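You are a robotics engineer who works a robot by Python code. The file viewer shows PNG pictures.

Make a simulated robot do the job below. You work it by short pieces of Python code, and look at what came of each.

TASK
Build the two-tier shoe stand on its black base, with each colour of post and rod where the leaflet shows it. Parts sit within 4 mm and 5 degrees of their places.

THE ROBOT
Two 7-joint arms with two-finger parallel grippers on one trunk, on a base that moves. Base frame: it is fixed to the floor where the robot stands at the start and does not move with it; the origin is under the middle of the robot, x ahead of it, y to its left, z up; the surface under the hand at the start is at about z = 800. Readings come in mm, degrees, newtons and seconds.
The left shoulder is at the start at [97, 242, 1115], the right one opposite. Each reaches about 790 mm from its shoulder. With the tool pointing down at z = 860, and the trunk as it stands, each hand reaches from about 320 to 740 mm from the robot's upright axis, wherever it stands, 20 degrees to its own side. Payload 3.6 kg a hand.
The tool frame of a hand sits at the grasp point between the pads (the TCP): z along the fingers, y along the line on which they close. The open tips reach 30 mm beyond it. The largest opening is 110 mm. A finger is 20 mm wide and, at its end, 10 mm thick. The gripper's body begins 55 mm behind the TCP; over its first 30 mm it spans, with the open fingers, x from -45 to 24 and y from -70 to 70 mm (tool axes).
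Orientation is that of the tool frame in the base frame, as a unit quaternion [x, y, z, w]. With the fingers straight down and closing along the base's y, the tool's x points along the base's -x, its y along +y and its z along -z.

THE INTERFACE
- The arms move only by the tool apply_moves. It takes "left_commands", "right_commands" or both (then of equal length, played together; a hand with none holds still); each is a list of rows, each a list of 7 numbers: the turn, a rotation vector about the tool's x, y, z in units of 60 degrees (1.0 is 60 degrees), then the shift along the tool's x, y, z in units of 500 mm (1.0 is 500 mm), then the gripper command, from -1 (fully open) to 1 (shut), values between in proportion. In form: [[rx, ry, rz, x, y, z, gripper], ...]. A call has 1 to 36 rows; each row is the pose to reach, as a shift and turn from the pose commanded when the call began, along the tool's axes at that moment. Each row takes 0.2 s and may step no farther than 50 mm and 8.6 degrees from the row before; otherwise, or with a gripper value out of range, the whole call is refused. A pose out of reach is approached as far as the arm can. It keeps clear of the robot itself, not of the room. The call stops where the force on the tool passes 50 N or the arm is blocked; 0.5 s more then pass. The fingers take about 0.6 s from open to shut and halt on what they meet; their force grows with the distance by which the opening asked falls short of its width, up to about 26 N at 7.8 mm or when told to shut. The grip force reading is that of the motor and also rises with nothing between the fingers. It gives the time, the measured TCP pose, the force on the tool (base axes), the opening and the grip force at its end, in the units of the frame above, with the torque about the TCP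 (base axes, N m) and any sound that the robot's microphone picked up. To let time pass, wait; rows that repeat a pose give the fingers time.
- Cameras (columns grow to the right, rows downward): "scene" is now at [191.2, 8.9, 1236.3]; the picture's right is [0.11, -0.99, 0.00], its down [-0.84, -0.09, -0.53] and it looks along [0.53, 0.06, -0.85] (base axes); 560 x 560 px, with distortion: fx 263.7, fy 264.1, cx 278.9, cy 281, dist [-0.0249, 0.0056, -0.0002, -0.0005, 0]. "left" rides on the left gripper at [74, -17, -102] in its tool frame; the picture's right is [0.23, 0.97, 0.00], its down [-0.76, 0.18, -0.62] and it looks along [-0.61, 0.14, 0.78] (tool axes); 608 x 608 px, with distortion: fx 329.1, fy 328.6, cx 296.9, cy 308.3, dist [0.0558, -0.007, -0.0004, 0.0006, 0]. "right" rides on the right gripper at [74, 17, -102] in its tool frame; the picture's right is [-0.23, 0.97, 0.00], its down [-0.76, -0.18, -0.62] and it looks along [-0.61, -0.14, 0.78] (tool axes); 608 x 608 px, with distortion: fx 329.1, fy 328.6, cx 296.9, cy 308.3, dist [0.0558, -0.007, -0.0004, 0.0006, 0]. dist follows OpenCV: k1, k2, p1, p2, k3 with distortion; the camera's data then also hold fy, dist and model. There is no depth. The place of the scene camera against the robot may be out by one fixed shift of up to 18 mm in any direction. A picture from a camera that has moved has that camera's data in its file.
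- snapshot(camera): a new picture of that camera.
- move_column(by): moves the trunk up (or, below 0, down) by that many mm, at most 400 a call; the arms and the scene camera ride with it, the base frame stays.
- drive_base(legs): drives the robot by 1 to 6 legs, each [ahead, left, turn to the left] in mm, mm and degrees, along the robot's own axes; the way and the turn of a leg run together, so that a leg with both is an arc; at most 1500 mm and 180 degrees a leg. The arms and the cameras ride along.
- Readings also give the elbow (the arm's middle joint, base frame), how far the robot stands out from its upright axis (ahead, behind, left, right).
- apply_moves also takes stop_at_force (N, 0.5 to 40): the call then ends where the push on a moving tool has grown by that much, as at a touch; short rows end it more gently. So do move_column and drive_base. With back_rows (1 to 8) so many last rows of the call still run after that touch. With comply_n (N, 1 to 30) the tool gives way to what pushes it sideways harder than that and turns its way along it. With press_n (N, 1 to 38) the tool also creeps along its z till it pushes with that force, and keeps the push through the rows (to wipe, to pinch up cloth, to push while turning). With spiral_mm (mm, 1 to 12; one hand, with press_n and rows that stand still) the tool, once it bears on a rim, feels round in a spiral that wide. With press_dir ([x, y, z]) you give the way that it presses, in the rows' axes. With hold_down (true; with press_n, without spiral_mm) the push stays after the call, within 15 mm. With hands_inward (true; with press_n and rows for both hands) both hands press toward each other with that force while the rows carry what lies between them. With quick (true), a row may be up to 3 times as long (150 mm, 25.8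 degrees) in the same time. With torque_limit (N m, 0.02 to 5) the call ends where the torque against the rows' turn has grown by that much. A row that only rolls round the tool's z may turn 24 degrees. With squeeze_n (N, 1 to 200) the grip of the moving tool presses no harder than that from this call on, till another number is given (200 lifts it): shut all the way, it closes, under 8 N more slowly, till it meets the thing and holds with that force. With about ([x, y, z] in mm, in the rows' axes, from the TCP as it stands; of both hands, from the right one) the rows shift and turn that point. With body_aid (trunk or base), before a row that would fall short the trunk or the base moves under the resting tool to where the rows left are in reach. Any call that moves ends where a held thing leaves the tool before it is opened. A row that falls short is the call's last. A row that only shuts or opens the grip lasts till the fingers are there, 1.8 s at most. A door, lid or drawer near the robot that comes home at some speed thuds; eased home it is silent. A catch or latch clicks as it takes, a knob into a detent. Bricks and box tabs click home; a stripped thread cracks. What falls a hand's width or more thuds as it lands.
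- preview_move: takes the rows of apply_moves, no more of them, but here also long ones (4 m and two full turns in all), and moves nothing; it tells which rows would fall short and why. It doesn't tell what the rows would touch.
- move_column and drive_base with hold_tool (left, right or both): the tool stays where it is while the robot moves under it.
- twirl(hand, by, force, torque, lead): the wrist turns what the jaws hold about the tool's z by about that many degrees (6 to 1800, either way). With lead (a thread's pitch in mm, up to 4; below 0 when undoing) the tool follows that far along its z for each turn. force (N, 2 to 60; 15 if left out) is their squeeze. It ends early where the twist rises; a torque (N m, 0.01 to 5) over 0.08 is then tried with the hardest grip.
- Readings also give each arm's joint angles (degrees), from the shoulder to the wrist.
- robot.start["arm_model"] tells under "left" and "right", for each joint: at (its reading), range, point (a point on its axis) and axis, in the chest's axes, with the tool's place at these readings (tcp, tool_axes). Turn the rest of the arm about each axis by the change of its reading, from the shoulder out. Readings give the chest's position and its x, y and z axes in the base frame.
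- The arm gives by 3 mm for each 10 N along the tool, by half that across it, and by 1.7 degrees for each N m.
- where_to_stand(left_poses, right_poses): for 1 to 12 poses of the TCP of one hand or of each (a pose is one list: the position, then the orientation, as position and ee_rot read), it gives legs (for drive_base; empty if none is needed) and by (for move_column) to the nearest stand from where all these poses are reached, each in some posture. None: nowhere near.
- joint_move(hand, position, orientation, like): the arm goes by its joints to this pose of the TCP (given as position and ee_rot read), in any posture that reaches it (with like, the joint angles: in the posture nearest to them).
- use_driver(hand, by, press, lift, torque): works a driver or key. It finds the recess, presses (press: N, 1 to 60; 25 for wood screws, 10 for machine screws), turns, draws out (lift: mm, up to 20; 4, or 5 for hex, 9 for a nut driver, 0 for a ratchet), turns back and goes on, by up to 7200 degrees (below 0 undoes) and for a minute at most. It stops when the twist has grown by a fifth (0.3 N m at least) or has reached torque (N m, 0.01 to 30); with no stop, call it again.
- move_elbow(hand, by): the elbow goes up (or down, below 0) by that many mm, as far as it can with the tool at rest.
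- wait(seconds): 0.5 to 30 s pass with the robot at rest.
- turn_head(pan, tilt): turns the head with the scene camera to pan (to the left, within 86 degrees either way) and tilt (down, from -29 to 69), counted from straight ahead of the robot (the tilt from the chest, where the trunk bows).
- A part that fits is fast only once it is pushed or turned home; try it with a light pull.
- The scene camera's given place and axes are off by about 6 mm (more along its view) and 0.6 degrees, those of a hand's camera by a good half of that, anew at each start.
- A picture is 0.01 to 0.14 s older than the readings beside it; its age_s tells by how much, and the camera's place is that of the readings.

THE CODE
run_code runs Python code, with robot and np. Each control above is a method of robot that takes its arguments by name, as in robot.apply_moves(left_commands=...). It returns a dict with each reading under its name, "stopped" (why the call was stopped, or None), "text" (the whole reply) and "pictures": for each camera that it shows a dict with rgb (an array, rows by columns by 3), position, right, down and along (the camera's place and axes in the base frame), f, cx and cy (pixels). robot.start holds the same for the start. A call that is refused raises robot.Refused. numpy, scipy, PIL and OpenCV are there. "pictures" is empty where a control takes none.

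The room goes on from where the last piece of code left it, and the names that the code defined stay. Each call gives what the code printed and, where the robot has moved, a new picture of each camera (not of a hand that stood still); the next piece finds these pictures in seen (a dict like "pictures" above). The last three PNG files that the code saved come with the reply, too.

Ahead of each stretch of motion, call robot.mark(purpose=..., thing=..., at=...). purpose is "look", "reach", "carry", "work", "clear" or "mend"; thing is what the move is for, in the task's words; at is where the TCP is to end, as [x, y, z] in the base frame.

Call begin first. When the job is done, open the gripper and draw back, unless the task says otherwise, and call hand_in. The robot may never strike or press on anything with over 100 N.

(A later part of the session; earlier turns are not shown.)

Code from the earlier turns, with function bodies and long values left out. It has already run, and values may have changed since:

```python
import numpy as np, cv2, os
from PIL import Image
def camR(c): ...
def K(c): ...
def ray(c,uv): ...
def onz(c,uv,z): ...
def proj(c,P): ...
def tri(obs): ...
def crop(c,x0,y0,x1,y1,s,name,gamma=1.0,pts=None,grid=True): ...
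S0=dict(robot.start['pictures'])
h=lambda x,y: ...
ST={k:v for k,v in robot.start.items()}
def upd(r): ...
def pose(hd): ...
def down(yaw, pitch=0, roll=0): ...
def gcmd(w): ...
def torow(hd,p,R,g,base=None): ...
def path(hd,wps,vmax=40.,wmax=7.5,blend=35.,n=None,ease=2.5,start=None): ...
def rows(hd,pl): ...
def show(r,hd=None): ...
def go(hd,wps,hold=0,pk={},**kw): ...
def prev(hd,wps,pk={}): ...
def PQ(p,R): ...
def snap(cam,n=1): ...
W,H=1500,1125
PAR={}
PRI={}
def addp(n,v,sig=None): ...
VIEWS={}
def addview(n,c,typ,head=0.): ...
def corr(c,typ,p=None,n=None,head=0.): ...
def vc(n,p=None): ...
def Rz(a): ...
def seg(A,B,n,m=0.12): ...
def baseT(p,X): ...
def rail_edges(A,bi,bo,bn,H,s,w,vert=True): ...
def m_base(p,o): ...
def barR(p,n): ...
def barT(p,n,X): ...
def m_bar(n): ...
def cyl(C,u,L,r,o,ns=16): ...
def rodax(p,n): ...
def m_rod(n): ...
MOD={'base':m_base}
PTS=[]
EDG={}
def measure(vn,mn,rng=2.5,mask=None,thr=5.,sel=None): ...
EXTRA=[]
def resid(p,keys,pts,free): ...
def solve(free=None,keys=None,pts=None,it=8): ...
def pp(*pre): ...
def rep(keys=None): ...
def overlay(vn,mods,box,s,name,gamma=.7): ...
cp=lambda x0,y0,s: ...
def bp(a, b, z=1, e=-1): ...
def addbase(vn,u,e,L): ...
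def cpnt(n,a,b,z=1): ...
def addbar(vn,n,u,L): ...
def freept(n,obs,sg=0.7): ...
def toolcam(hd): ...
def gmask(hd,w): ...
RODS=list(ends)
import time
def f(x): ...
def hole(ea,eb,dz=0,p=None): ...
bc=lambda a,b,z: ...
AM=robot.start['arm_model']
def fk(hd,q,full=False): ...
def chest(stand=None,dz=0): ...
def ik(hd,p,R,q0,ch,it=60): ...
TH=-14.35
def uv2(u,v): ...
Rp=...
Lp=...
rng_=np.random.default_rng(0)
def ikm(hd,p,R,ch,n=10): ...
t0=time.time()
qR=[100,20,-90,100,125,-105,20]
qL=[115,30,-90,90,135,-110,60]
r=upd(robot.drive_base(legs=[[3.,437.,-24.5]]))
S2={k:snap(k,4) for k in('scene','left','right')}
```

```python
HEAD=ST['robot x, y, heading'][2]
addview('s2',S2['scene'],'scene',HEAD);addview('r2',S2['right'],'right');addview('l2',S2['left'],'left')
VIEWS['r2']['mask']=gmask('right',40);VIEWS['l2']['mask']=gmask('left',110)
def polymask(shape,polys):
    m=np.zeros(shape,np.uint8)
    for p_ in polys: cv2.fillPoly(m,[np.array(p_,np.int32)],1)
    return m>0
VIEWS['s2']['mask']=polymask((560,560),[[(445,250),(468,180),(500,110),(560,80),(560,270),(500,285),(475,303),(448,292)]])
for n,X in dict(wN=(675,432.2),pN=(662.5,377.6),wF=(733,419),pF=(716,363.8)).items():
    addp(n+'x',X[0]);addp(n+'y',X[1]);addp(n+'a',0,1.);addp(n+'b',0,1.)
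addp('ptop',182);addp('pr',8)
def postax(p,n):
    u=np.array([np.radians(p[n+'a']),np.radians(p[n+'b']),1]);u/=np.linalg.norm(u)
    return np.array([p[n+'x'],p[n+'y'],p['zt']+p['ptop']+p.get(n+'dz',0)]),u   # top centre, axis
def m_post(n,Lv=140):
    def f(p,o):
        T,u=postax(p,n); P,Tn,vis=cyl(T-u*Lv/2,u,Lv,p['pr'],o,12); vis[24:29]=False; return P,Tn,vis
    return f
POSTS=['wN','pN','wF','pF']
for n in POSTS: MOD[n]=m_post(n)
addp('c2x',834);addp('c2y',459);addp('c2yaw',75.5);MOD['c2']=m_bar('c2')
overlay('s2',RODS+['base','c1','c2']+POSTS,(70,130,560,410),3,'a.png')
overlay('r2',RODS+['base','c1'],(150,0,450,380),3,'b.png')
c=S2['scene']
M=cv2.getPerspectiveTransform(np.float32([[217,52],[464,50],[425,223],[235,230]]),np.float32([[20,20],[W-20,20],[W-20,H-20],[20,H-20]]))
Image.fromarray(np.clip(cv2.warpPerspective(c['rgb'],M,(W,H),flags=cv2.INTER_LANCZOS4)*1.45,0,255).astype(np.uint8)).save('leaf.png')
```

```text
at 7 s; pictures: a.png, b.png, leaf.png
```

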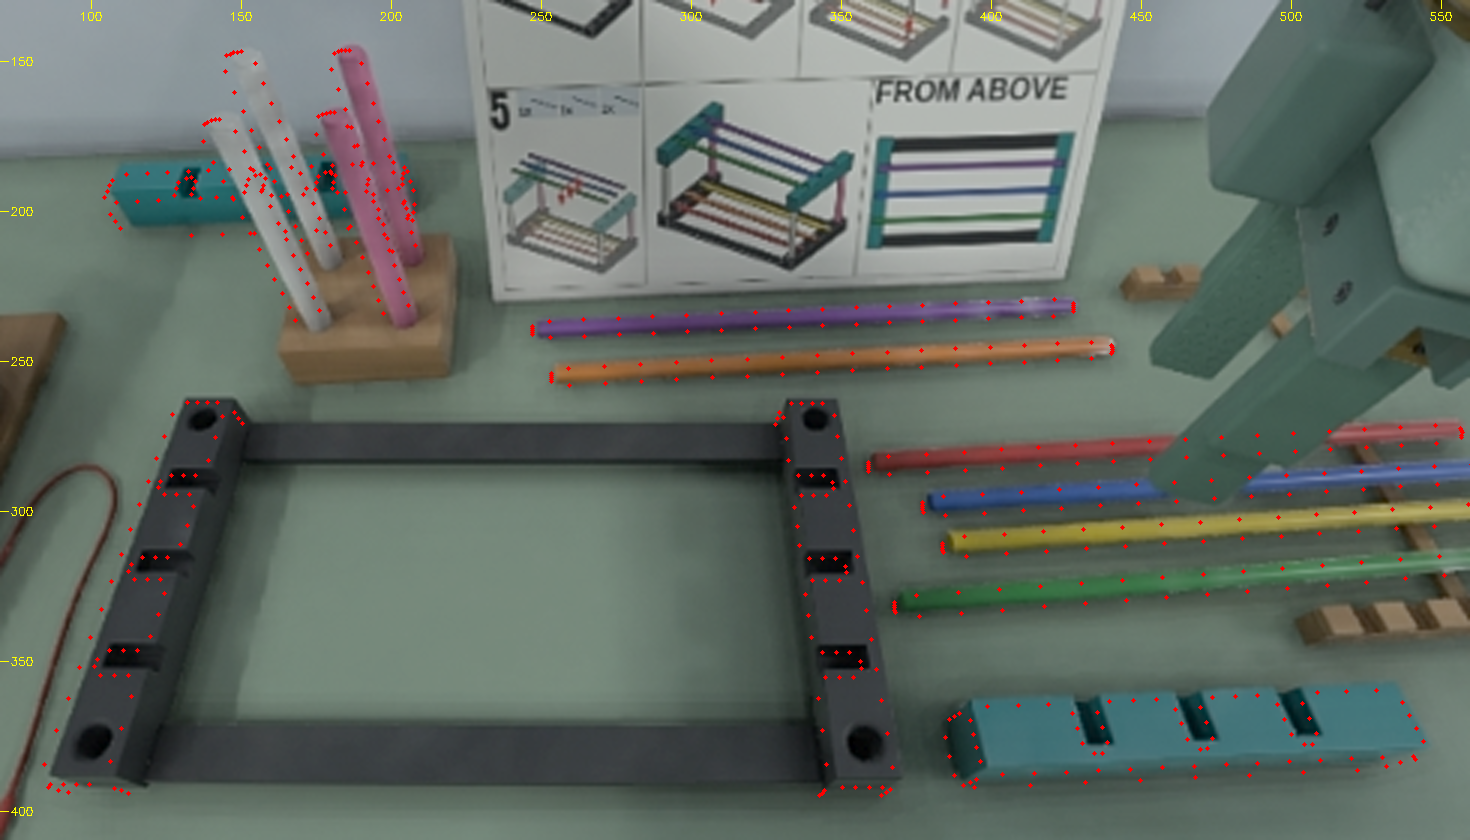

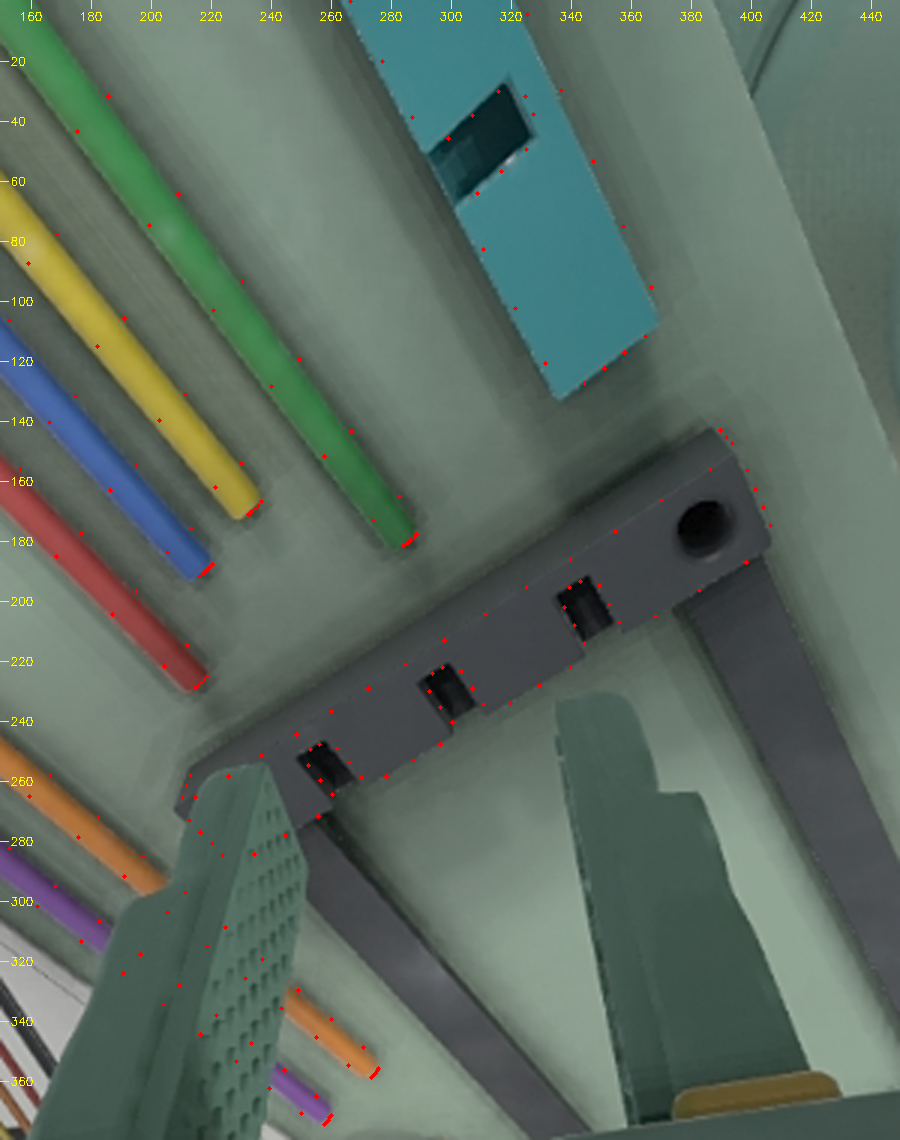

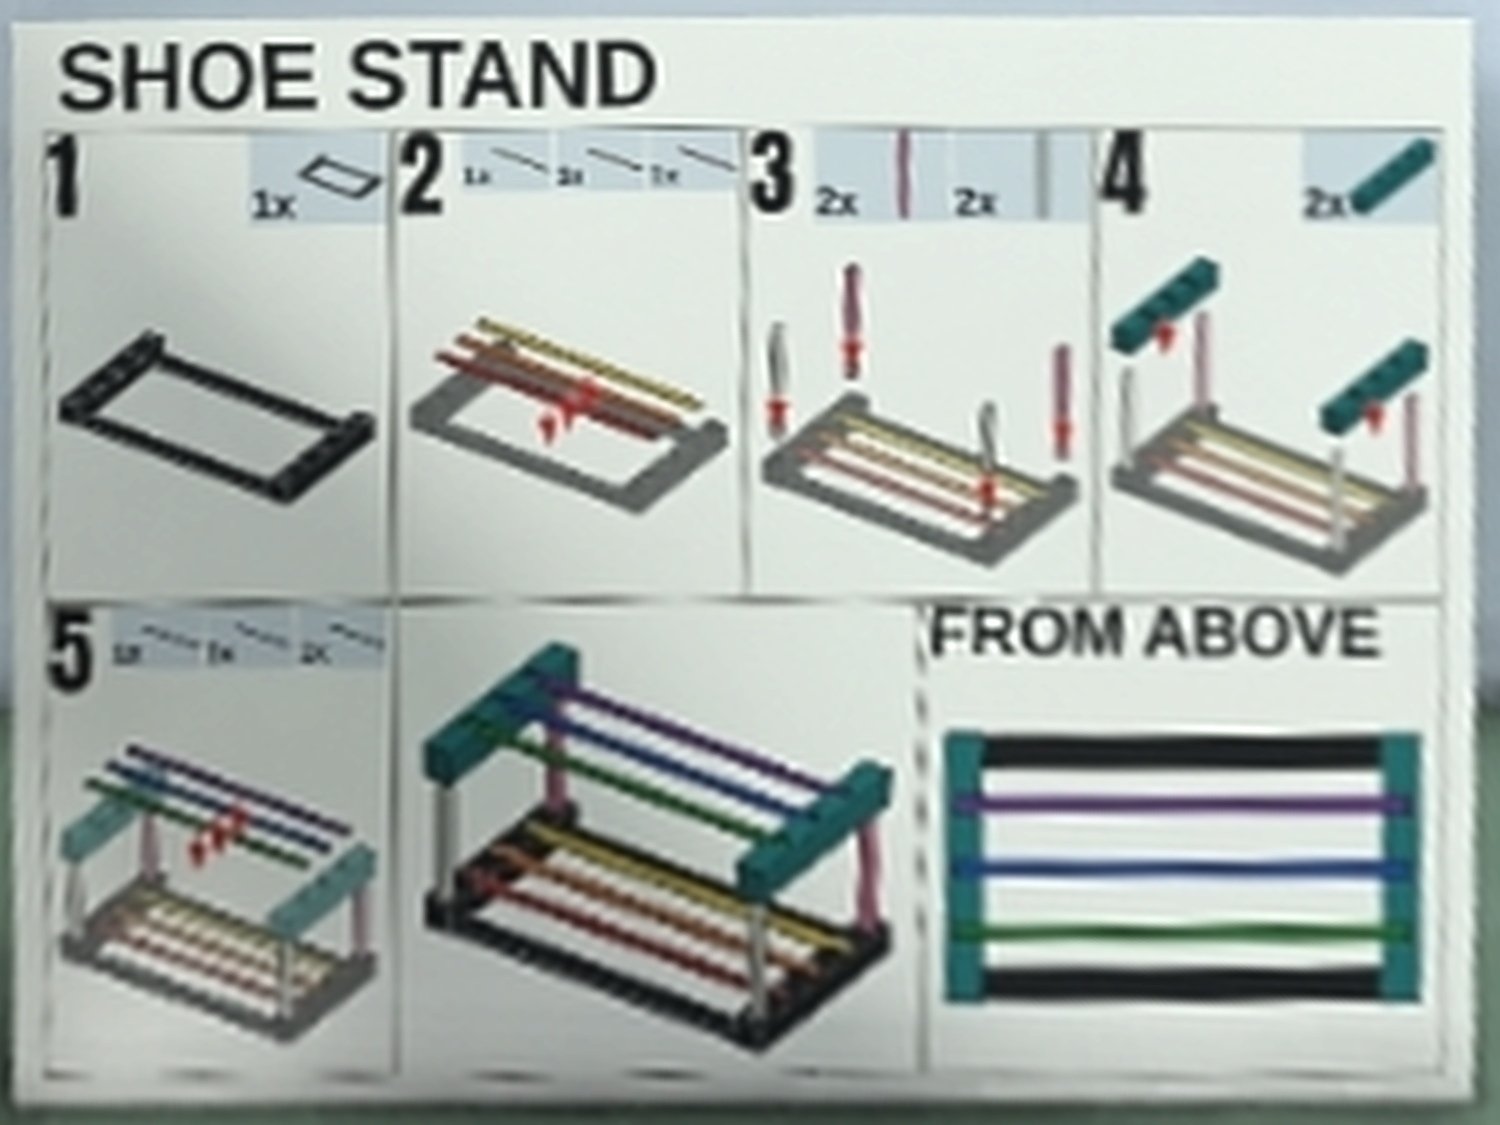

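```python
for k in range(3): PRI[f's2_t{k}']=(0,3.)
u=cp(70,130,3)
addbase('s2',u,-1,[('F','i',1,786,399),('F','o',1,837,399),('N','o',1,903,777)])
addbase('s2',u,1,[('F','o',1,185,398),('F','i',1,236,399),('N','o',1,50,775)])
addbar('s2','c1',u,[(1,'i',1,1399,683),(-1,'i',1,973,701)])
def viewpars(vn): return [f'{vn}_{a}{k}' for a in 'rt' for k in range(3)]
print(solve(viewpars('s2'),keys=[],pts=[q for q in PTS if q[0]=='s2']))
def post_sel(vn,n):
    # drop samples hidden behind a nearer post
    c=vc(vn);o=c['position']
    def sel(i,P,q):
        for m in POSTS:
            if m==n or m in GONE: continue
            T,u_=postax(PAR,m); d=P-o
            t=((T-o)[:2]@d[:2])/(d[:2]@d[:2]); X=o+t*d
            if t<1.25 and np.linalg.norm((X-T)[:2])<(14 if t<1 else 0) and X[2]<T[2]+8: return False
        return True
    return sel
GONE=set()
pf=[n+k for n in POSTS for k in 'xyab']+['ptop','pr','c2x','c2y','c2yaw']
for rg in (3.5,2.5):
    for vn in ('s1','s2','l2'):
        for n in POSTS:
            if vn=='l2' and n!='pN': continue
            measure(vn,n,rg,thr=6,sel=post_sel(vn,n))
        measure(vn,'c2',rg,thr=8,sel=(lambda i,P,q,vn=vn:post_sel(vn,'')(i,P,q) and (vn!='s1' or q[0]<171)))
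    print(solve(pf,keys=[k for k in EDG if k[1] in POSTS+['c2']],pts=[]))
t0=time.time()
for it in range(2):
    for vn in VIEWS:
        for mn in RODS+['base','c1']:
            if (vn,mn) in (('r1','base'),('l1','c1')): continue
            measure(vn,mn,2.,thr=7)
    for vn in ('s1','s2','l2'):
        for n in POSTS:
            if vn=='l2' and n!='pN': continue
            measure(vn,n,2,thr=6,sel=post_sel(vn,n))
        measure(vn,'c2',2,thr=8,sel=(lambda i,P,q,vn=vn:post_sel(vn,'')(i,P,q) and (vn!='s1' or q[0]<171)))
    print(solve([k for k in PAR if k not in('ha','hb')],it=4),time.time()-t0)
def allp(): pp('scene_*','shift*','left_*','right_*','zt bx by byaw','A Bi Bo Bn H s w','cA cW cn cH cw','c1*','c2*','L r ptop pr',*[n+'*' for n in RODS+POSTS])
allp();pp('s2_*','r2_*','l2_*');rep()
overlay('s2',RODS+['base','c1','c2']+POSTS,(70,130,560,410),3,'a.png')
overlay('l2',RODS+['base','c2']+POSTS,(0,0,300,370),3,'b.png')
```

```text
(5.2, 22)
(171.3, 279)
(100.2, 295)
(804.8, 2213) 16.46626901626587
(842.9, 2247) 34.26733899116516
scene_r0=0.24(0.05)  scene_t0=1.40(4.37)  scene_r1=0.03(0.06)  scene_t1=0.13(4.37)  scene_r2=-0.17(0.07)  scene_t2=2.27(4.39)
shift0=13.21(4.40)  shift1=1.44(4.40)  shift2=-0.91(4.58)
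left_r0=-0.30(0.09)  left_t0=-2.61(1.08)  left_r1=-0.42(0.09)  left_t1=3.48(1.41)  left_r2=0.02(0.08)  left_t2=0.52(1.50)
right_r0=-0.28(0.06)  right_t0=2.73(0.54)  right_r1=0.09(0.07)  right_t1=-0.53(1.20)  right_r2=0.18(0.07)  right_t2=0.72(1.41)
zt=806.30(1.88)  bx=475.40(0.59)  by=359.26(0.61)  byaw=-18.11(0.08)
A=109.66(0.18)  Bi=169.41(0.27)  Bo=200.44(0.31)  Bn=192.96(0.30)  H=33.70(0.35)  s=52.04(0.09)  w=12.76(0.11)
cA=109.83(0.18)  cW=31.56(0.11)  cn=-8.19(0.10)  cH=34.03(0.33)  cw=12.73(0.14)
c1x=284.67(0.48)  c1y=52.73(0.45)  c1yaw=-106.24(0.08)
c2x=845.71(0.98)  c2y=456.76(0.90)  c2yaw=75.04(0.28)
L=383.23(0.59)  r=5.53(0.03)  ptop=182.24(0.52)  pr=8.22(0.08)
greenx=347.96(0.44)  greeny=-38.61(0.46)  greenz=7.77(0.44)  greenyaw=75.82(0.09)  greenpit=-0.85(0.15)
yellowx=370.03(0.44)  yellowy=-83.27(0.47)  yellowz=7.98(0.42)  yellowyaw=75.09(0.09)  yellowpit=-1.13(0.14)
bluex=397.96(0.43)  bluey=-85.68(0.46)  bluez=8.13(0.44)  blueyaw=75.14(0.09)  bluepit=-1.19(0.14)
redx=434.30(0.42)  redy=-66.70(0.41)  redz=7.27(0.44)  redyaw=75.24(0.10)  redpit=-0.79(0.12)
orangex=564.47(0.48)  orangey=103.87(0.44)  orangez=5.06(0.41)  orangeyaw=75.76(0.11)  orangepit=-0.02(0.05)
purplex=606.51(0.53)  purpley=105.61(0.47)  purplez=5.32(0.41)  purpleyaw=75.54(0.13)  purplepit=-0.02(0.05)
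wNx=677.93(0.98)  wNy=429.61(0.83)  wNa=-0.01(0.52)  wNb=-0.12(0.27)
pNx=662.79(0.92)  pNy=375.08(0.78)  pNa=-0.26(0.50)  pNb=-0.29(0.26)
wFx=732.32(1.09)  wFy=415.77(0.88)  wFa=0.14(0.63)  wFb=0.21(0.30)
pFx=716.95(1.02)  pFy=361.26(0.81)  pFa=-0.29(0.58)  pFb=0.06(0.31)
s2_r0=0.00(0.04)  s2_t0=-2.72(0.59)  s2_r1=0.00(0.03)  s2_t1=2.13(0.55)  s2_r2=0.02(0.03)  s2_t2=-1.30(0.43)
r2_r0=0.02(0.04)  r2_t0=0.05(0.23)  r2_r1=0.00(0.03)  r2_t1=-0.17(0.22)  r2_r2=0.01(0.03)  r2_t2=0.01(0.22)
l2_r0=-0.02(0.04)  l2_t0=0.04(0.24)  l2_r1=-0.02(0.04)  l2_t1=0.04(0.24)  l2_r2=0.02(0.04)  l2_t2=-0.04(0.24)
s1/green:38,0.43  s1/yellow:42,0.14  s1/blue:42,0.31  s1/red:42,0.25  s1/orange:42,0.30  s1/purple:42,0.51  r0/green:37,0.31  r0/yellow:42,0.26  r0/blue:40,0.16  r0/red:39,0.24  r0/orange:28,0.25  r0/purple:29,0.73  r1/green:14,0.46  r1/yellow:35,0.30  r1/blue:35,0.31  r1/red:42,0.29  r1/orange:5,0.07  r1/purple:5,0.27  l1/orange:2,0.31  l1/purple:7,0.15  r0/base:49,0.14  r0/c1:58,0.19  r1/c1:36,0.16  l1/base:113,0.10  s1/base:115,0.09  s1/c1:64,0.24  s1/wN:27,0.08  s1/pN:29,0.13  s1/wF:16,0.10  s1/pF:28,0.23  s1/c2:20,0.13  s2/wN:29,0.04  s2/pN:29,0.16  s2/wF:25,0.06  s2/pF:19,0.12  s2/c2:27,0.19  l2/c2:40,0.21  l1/green:1,0.07  s2/green:30,0.52  s2/yellow:26,0.14  s2/blue:24,0.36  s2/red:20,0.49  s2/orange:42,0.27  s2/purple:41,0.52  s2/base:128,0.11  s2/c1:72,0.17  r2/green:18,0.37  r2/yellow:17,0.37  r2/blue:18,0.11  r2/red:23,0.19  r2/orange:24,0.09  r2/purple:16,0.78  r2/base:37,0.16  r2/c1:22,0.36  l2/purple:7,0.20  l2/base:36,0.13
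at 7 s; pictures: a.png, b.png
```

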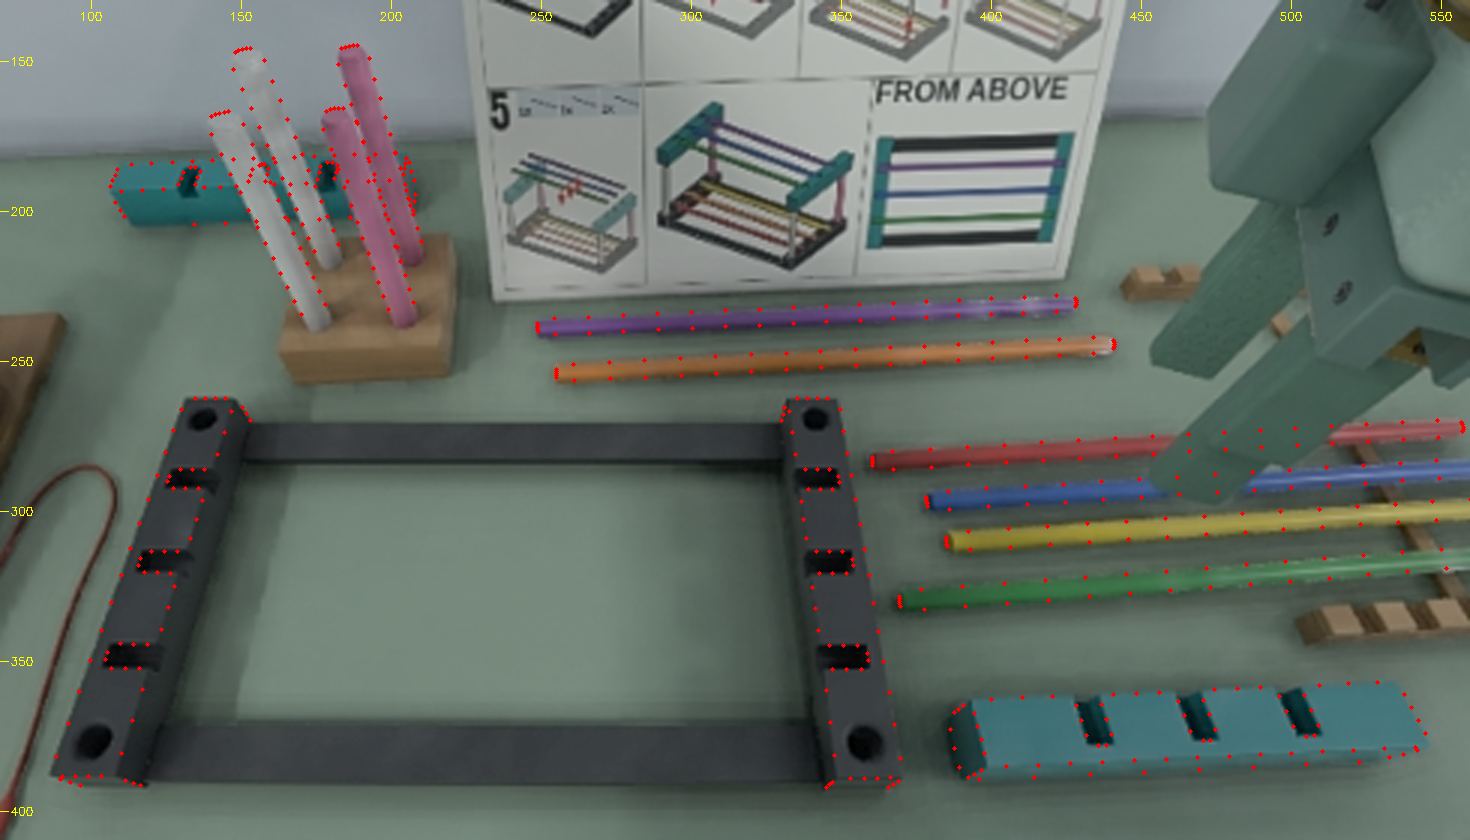

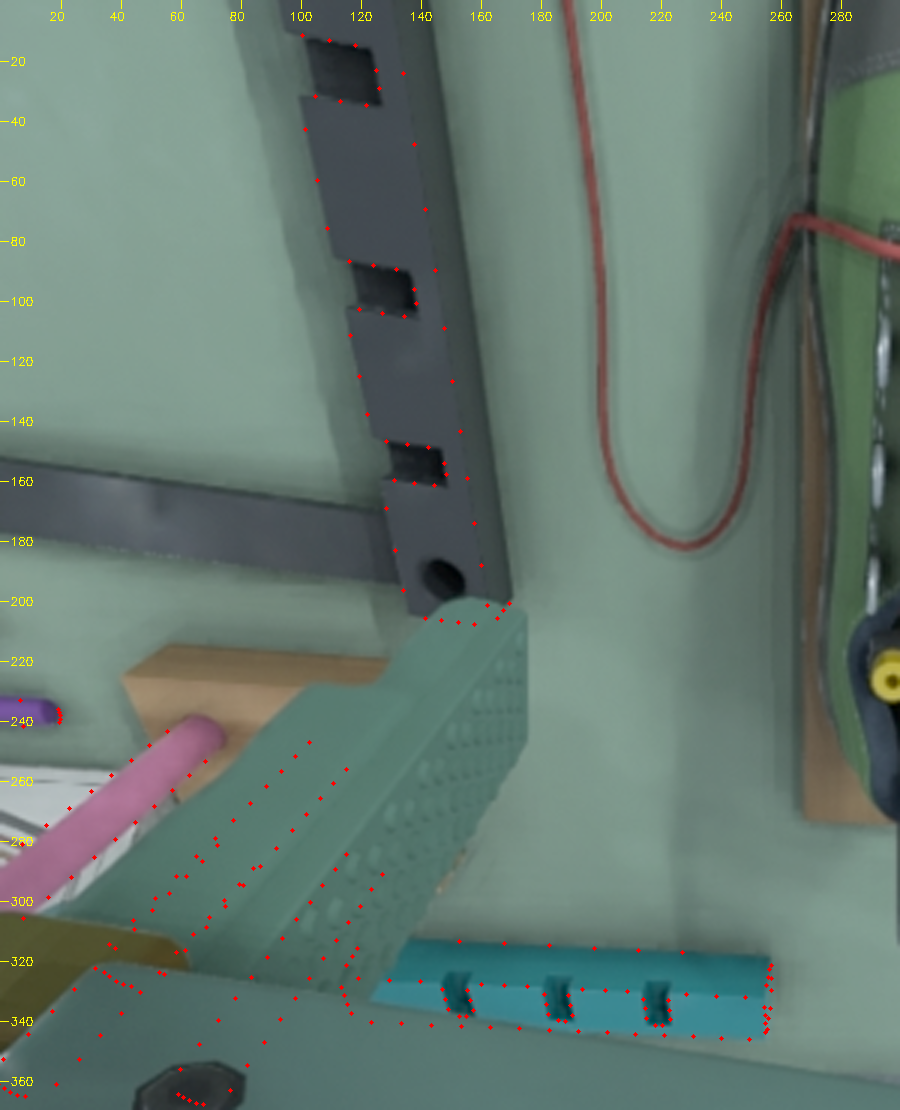

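```python
def tc(hd,p=None): return corr(toolcam(hd),hd,p)
def tips(w): return np.array([[x,e*(w/2+d),30] for x in(-10,10) for e in(-1,1) for d in(0,10)]+[[x,e*(w/2),z] for x in(-10,10) for e in(-1,1) for z in(20,10,0,-10)])
def side(ims,name):
    hh=max(i.shape[0] for i in ims); Image.fromarray(np.hstack([np.pad(i,((0,hh-i.shape[0]),(0,4),(0,0))) for i in ims])).save(name)
q=proj(tc('right'),tips(110.1)); side([crop(S0['right'],110,250,200,350,8,None,.7,q),crop(S0['right'],405,195,495,295,8,None,.7,q)],'a.png')
q=proj(tc('right'),tips(40.4)); side([crop(S2['right'],190,240,280,340,8,None,.7,q),crop(S2['right'],315,215,405,315,8,None,.7,q)],'b.png')
q=proj(tc('left'),tips(109.9)); side([crop(S2['left'],110,185,200,285,8,None,.7,q),crop(S2['left'],400,245,490,345,8,None,.7,q)],'c.png')
for n in RODS:
    sv=dict(PAR); solve([n+k for k in('x','y','z','yaw','pit')]+['L','r'],keys=[k for k in EDG if k[1]==n],pts=[]); pp('L r '+' '.join(n+k for k in('x','y','z','yaw','pit'))); PAR.update(sv)
```

```text
L=382.55(0.43)  r=5.85(0.06)  greenx=347.88(0.10)  greeny=-38.43(0.23)  greenz=7.91(0.35)  greenyaw=75.75(0.04)  greenpit=-0.88(0.15)
L=383.94(0.45)  r=5.86(0.06)  yellowx=370.19(0.09)  yellowy=-83.65(0.25)  yellowz=7.22(0.31)  yellowyaw=75.15(0.04)  yellowpit=-1.01(0.13)
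L=382.69(0.56)  r=5.56(0.07)  bluex=397.92(0.12)  bluey=-85.42(0.32)  bluez=8.44(0.41)  blueyaw=75.10(0.06)  bluepit=-1.29(0.16)
L=383.44(0.28)  r=5.50(0.07)  redx=434.35(0.15)  redy=-66.64(0.13)  redz=7.18(0.31)  redyaw=75.24(0.06)  redpit=-0.81(0.10)
L=383.31(0.44)  r=5.13(0.09)  orangex=564.32(0.28)  orangey=103.84(0.19)  orangez=5.29(0.33)  orangeyaw=75.77(0.07)  orangepit=-0.01(0.05)
L=383.97(0.34)  r=4.39(0.09)  purplex=606.23(0.22)  purpley=105.69(0.18)  purplez=5.09(0.27)  purpleyaw=75.38(0.07)  purplepit=-0.02(0.04)
at 7 s; pictures: a.png, b.png, c.png
```

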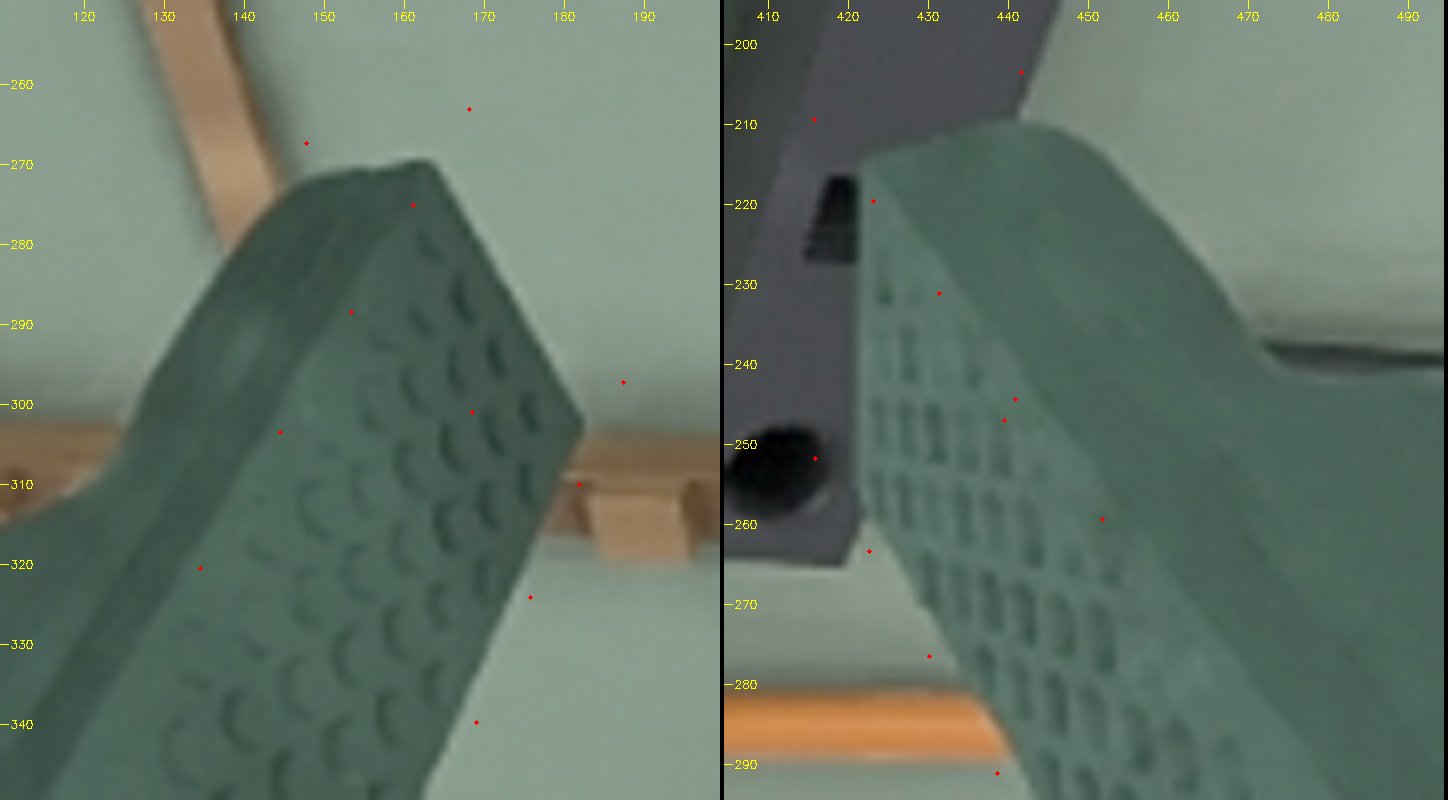

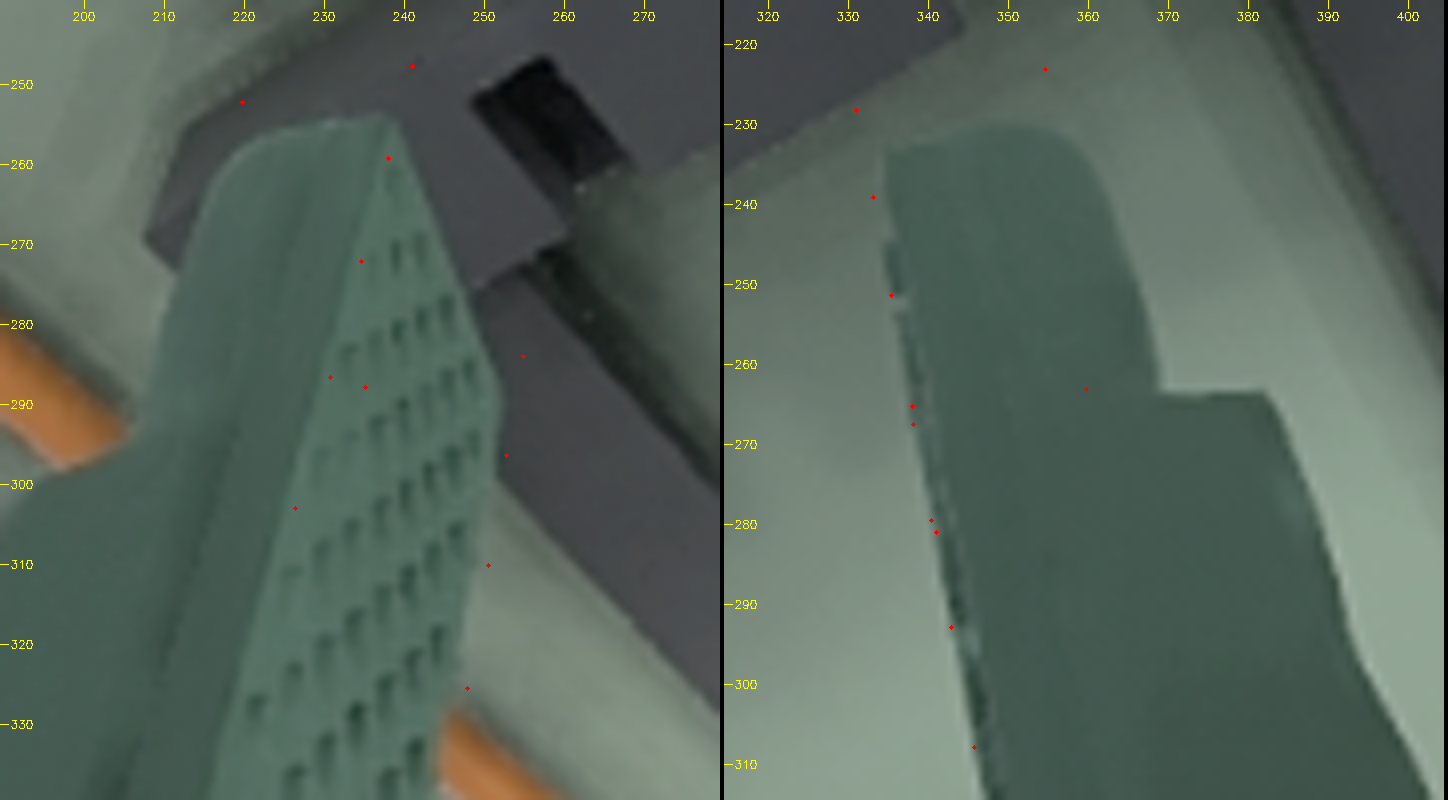

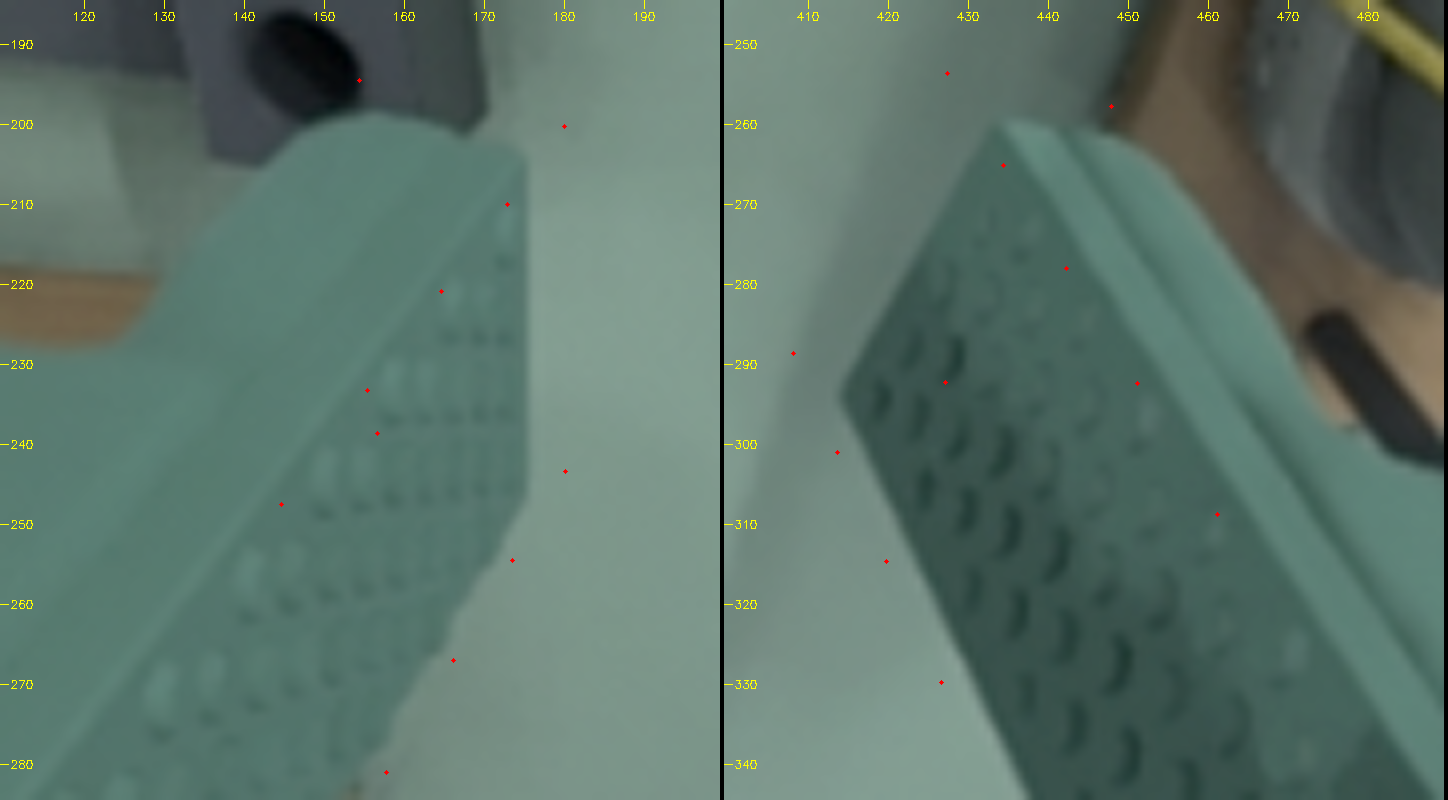

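```python
addp('ztip',26,3);addp('xtip',10,.7);addp('dyt',0,.4)
TIPS=[('right',110.1,-1,1,(163.4,269.3)),('right',110.1,-1,-1,(182.6,302.5)),('right',110.1,1,1,(421.4,214.2)),('right',110.1,1,-1,(421.5,258.5)),
('right',40.4,-1,1,(238.2,253.6)),('right',40.4,-1,-1,(252.7,289.0)),('right',40.4,1,1,(334.2,233.2)),
('left',109.9,-1,1,(175.3,204.0)),('left',109.9,-1,-1,(175.5,246.3)),('left',109.9,1,1,(433.6,259.2)),('left',109.9,1,-1,(413.8,294.2))]
def tipres(p):
    cs={hd:tc(hd,p) for hd in('left','right')}
    return np.concatenate([(proj(cs[hd],[sx*p['xtip'],e*(w/2+p['dyt']),p['ztip']])[0]-uv)/0.7 for hd,w,e,sx,uv in TIPS])
EXTRA.append(tipres)
def m_rod(n):
    def f(p,o):
        C,u=rodax(p,n); return cyl(C,u,p['L'],p[n+'r'],o)
    return f
for n in RODS: addp(n+'r',5.5,1.); MOD[n]=m_rod(n)
def allfree(): return [k for k in PAR if k not in('ha','hb','r')]
print(solve(allfree(),it=5)); allp(); pp('ztip xtip dyt'); print(tipres(PAR)*.7)
```

```text
(716.8, 2278)
scene_r0=0.20(0.05)  scene_t0=1.44(4.37)  scene_r1=0.02(0.05)  scene_t1=-0.21(4.37)  scene_r2=-0.19(0.05)  scene_t2=2.38(4.38)
shift0=13.62(4.39)  shift1=1.41(4.38)  shift2=-1.12(4.53)
left_r0=-0.22(0.08)  left_t0=-2.87(0.25)  left_r1=-0.47(0.07)  left_t1=3.94(0.98)  left_r2=0.00(0.05)  left_t2=1.36(1.23)
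right_r0=-0.31(0.06)  right_t0=2.70(0.20)  right_r1=0.08(0.05)  right_t1=-0.59(0.97)  right_r2=0.13(0.06)  right_t2=1.16(1.22)
zt=806.28(1.58)  bx=475.51(0.38)  by=358.86(0.29)  byaw=-18.09(0.05)
A=109.53(0.11)  Bi=169.18(0.15)  Bo=200.18(0.17)  Bn=192.70(0.17)  H=33.69(0.35)  s=51.98(0.06)  w=12.74(0.11)
cA=109.75(0.13)  cW=31.54(0.11)  cn=-8.19(0.10)  cH=33.97(0.32)  cw=12.70(0.14)
c1x=285.10(0.31)  c1y=52.59(0.29)  c1yaw=-106.22(0.06)
c2x=845.09(0.78)  c2y=456.22(0.50)  c2yaw=75.08(0.27)
L=383.10(0.38)  r=5.53(0.09)  ptop=181.94(0.47)  pr=8.21(0.08)
greenx=348.26(0.32)  greeny=-38.81(0.35)  greenz=7.58(0.45)  greenyaw=75.79(0.07)  greenpit=-0.74(0.16)  greenr=5.85(0.07)
yellowx=370.60(0.32)  yellowy=-83.41(0.35)  yellowz=7.57(0.41)  yellowyaw=75.15(0.06)  yellowpit=-1.11(0.13)  yellowr=5.86(0.06)
bluex=398.36(0.33)  bluey=-85.74(0.36)  bluez=8.13(0.43)  blueyaw=75.17(0.07)  bluepit=-1.17(0.14)  bluer=5.54(0.07)
redx=434.68(0.33)  redy=-66.57(0.32)  redz=7.37(0.44)  redyaw=75.26(0.08)  redpit=-0.84(0.12)  redr=5.48(0.07)
orangex=564.53(0.41)  orangey=103.82(0.32)  orangez=5.25(0.40)  orangeyaw=75.81(0.08)  orangepit=-0.02(0.05)  oranger=5.10(0.09)
purplex=606.26(0.46)  purpley=105.57(0.33)  purplez=5.17(0.39)  purpleyaw=75.46(0.09)  purplepit=-0.02(0.05)  purpler=4.40(0.09)
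wNx=677.79(0.81)  wNy=429.13(0.51)  wNa=-0.02(0.52)  wNb=-0.14(0.27)
pNx=662.71(0.78)  pNy=374.70(0.51)  pNa=-0.26(0.50)  pNb=-0.31(0.26)
wFx=732.04(0.93)  wFy=415.32(0.58)  wFa=0.10(0.63)  wFb=0.18(0.30)
pFx=716.72(0.89)  pFy=360.88(0.55)  pFa=-0.33(0.58)  pFb=0.04(0.31)
ztip=25.02(1.55)  xtip=9.79(0.11)  dyt=0.61(0.19)
[ 0.1  0.   0.5  0.7  0.2  0.  -0.3 -1.8  0.2  0.2 -0.2  0.8 -0.3  0.3 -0.1 -0.2  0.2  0.9 -0.1 -0.2 -0.1 -0.2]
at 7 s; pictures: none, as the robot has not moved
```

```python
def rodgrasp(n,h=1.5,roll=0):
    C,u=rodax(PAR,n); R=down(PAR[n+'yaw'],PAR[n+'pit'],roll)
    d=PAR['ztip']-(C[2]-PAR['zt']-h)     # rod centre this far beyond the TCP
    return C-R.apply([0,0,d]),R,d
g,Rg,d=rodgrasp('red'); print(g,d)
wp=[(g+[0,0,110],Rg,gcmd(21)),(g+[0,0,35],Rg,gcmd(21))]
prev('right',wp,dict(blend=70))
robot.mark(purpose='reach',thing='red rod',at=list(map(float,g)))
r=go('right',wp,pk=dict(blend=70))
```

```text
[434.8 -66.3 832.8] 19.151033641947894
11 every row is in reach
right p [432.8 -67.6 867.8] rpy [-0.1  0.8 75. ] F [-0.1 -0.1  0.2] T [0.0, -0.02, 0.02] w 21.3 gf 0.1 
   j [73.4, 54.3, -61.0, 103.3, 116.1, -121.9, -13.8] el [152.7, -134.9, 1023.6]
stopped: None clock 9.7
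  | right joints allow a turn about the tool's z of: [190.0, -180.0]
at 10 s; pictures: scene, right
```

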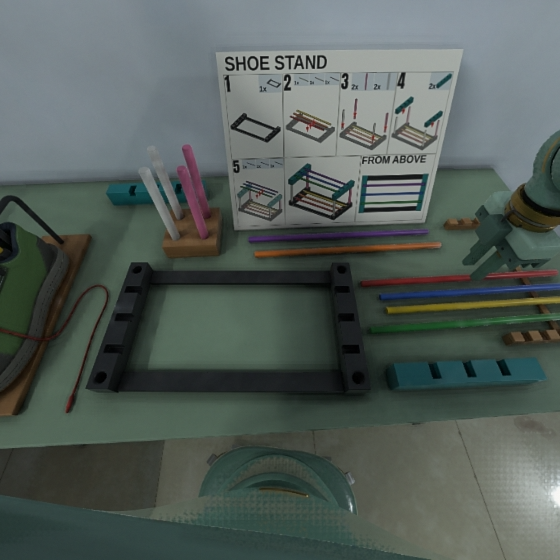

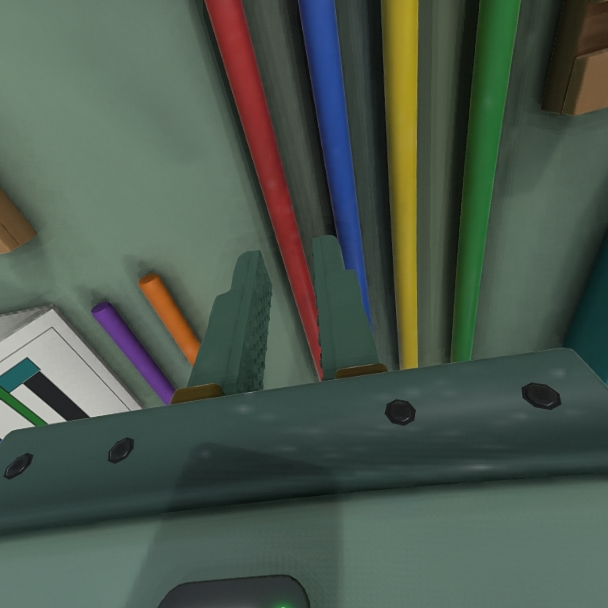

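```python
c=snap('right',3); addview('r3',c,'right'); VIEWS['r3']['mask']=gmask('right',21.3)
def m_rod(n):
    def f(p,o):
        C,u=rodax(p,n); return cyl(C,u,p['L'],p[n+'r'],o)
    return f
for rg in (3,2):
    for mn in RODS: measure('r3',mn,rg,thr=7)
    print(solve(allfree(),it=3))
allp(); pp('ztip xtip dyt','r3_*'); rep([('r3',m) for m in RODS])
overlay('r3',RODS,(60,0,560,410),2.5,'a.png')
print(rodgrasp('red')[0])
```

```text
(774.0, 2347)
(761.4, 2344)
scene_r0=0.20(0.05)  scene_t0=1.47(4.37)  scene_r1=0.02(0.05)  scene_t1=-0.20(4.37)  scene_r2=-0.20(0.05)  scene_t2=2.35(4.38)
shift0=13.76(4.38)  shift1=1.29(4.38)  shift2=-0.95(4.53)
left_r0=-0.22(0.08)  left_t0=-2.88(0.25)  left_r1=-0.46(0.06)  left_t1=4.05(0.98)  left_r2=-0.00(0.05)  left_t2=1.36(1.23)
right_r0=-0.30(0.05)  right_t0=2.82(0.19)  right_r1=0.05(0.05)  right_t1=-0.46(0.96)  right_r2=0.09(0.05)  right_t2=1.15(1.22)
zt=806.22(1.57)  bx=475.68(0.36)  by=358.78(0.27)  byaw=-18.08(0.05)
A=109.57(0.11)  Bi=169.23(0.14)  Bo=200.23(0.16)  Bn=192.75(0.16)  H=33.70(0.34)  s=52.00(0.06)  w=12.75(0.11)
cA=109.78(0.12)  cW=31.55(0.11)  cn=-8.19(0.10)  cH=33.99(0.32)  cw=12.70(0.14)
c1x=285.26(0.27)  c1y=52.41(0.27)  c1yaw=-106.21(0.06)
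c2x=845.36(0.74)  c2y=456.24(0.48)  c2yaw=75.10(0.27)
L=383.23(0.32)  r=5.53(0.09)  ptop=182.01(0.46)  pr=8.21(0.08)
greenx=348.61(0.27)  greeny=-38.72(0.33)  greenz=7.26(0.38)  greenyaw=75.71(0.06)  greenpit=-1.09(0.14)  greenr=5.93(0.05)
yellowx=370.74(0.27)  yellowy=-83.66(0.32)  yellowz=7.79(0.38)  yellowyaw=75.17(0.06)  yellowpit=-1.13(0.12)  yellowr=5.92(0.04)
bluex=398.56(0.27)  bluey=-85.96(0.33)  bluez=8.20(0.41)  blueyaw=75.16(0.07)  bluepit=-1.21(0.13)  bluer=5.59(0.06)
redx=435.01(0.26)  redy=-66.76(0.29)  redz=7.27(0.43)  redyaw=75.21(0.07)  redpit=-0.92(0.12)  redr=5.61(0.06)
orangex=564.80(0.36)  orangey=103.64(0.28)  orangez=5.26(0.39)  orangeyaw=75.83(0.08)  orangepit=-0.02(0.05)  oranger=5.15(0.08)
purplex=606.55(0.40)  purpley=105.37(0.29)  purplez=5.13(0.38)  purpleyaw=75.45(0.09)  purplepit=-0.01(0.04)  purpler=4.43(0.08)
wNx=678.02(0.79)  wNy=429.15(0.50)  wNa=-0.03(0.52)  wNb=-0.13(0.27)
pNx=662.96(0.76)  pNy=374.70(0.50)  pNa=-0.27(0.50)  pNb=-0.30(0.26)
wFx=732.30(0.91)  wFy=415.34(0.57)  wFa=0.09(0.63)  wFb=0.19(0.30)
pFx=716.99(0.87)  pFy=360.89(0.54)  pFa=-0.34(0.58)  pFb=0.05(0.31)
ztip=24.79(1.55)  xtip=9.78(0.11)  dyt=0.56(0.19)
r3_r0=-0.02(0.04)  r3_t0=0.17(0.19)  r3_r1=0.01(0.04)  r3_t1=0.09(0.21)  r3_r2=-0.02(0.04)  r3_t2=0.09(0.21)
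r3/green:14,0.20  r3/yellow:11,0.21  r3/blue:5,0.44  r3/red:12,0.48  r3/orange:9,0.36  r3/purple:9,0.23  
[435.1 -66.5 832.5]
at 10 s; pictures: a.png
```

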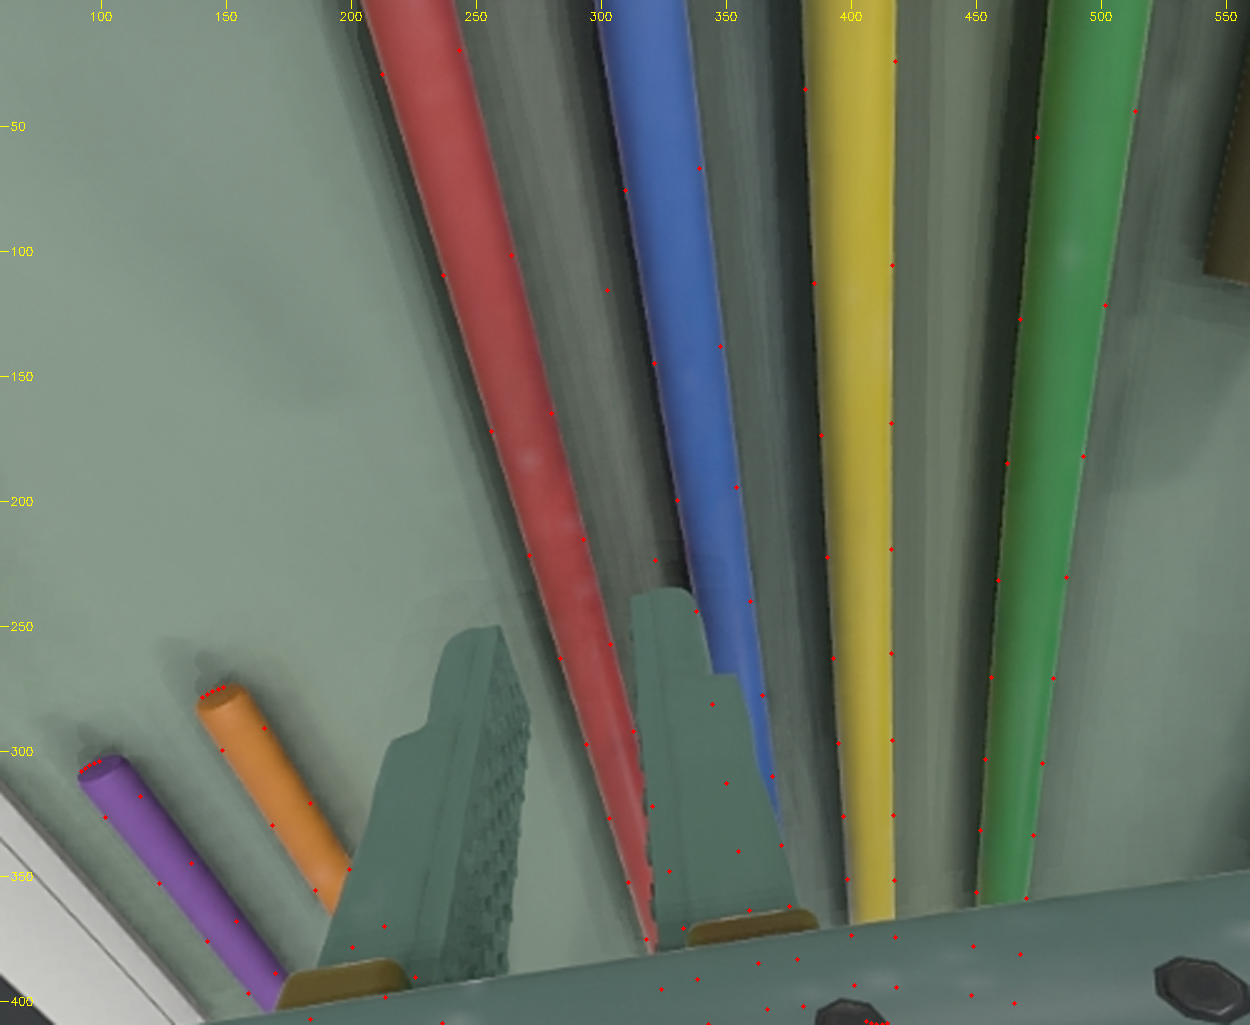

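```python
c=VIEWS['r3']['c']; crop(c,80,260,190,350,12,'a.png',.7)
c3=vc('r3')
# rectify the end faces
ims=[]
for n in('purple','orange'):
    C,u_=rodax(PAR,n);E=C-u_*PAR['L']/2; s_=np.cross(u_,[0,0,1]);s_/=np.linalg.norm(s_)
    g_=np.linspace(-12,12,480);XX,ZZ=np.meshgrid(g_,-g_)
    q=proj(c3,E+XX.reshape(-1,1)*s_+ZZ.reshape(-1,1)*np.array([0,0,1.])).astype(np.float32).reshape(480,480,2)
    im=cv2.remap(c['rgb'],q[...,0],q[...,1],cv2.INTER_CUBIC); im=((im/255.)**.7*255).astype(np.uint8)
    for k in range(0,480,40): cv2.line(im,(k,235),(k,245),(255,255,0),1);cv2.line(im,(235,k),(245,k),(255,255,0),1)
    ims.append(im)
side(ims,'b.png')
```

```text
at 10 s; pictures: a.png, b.png
```

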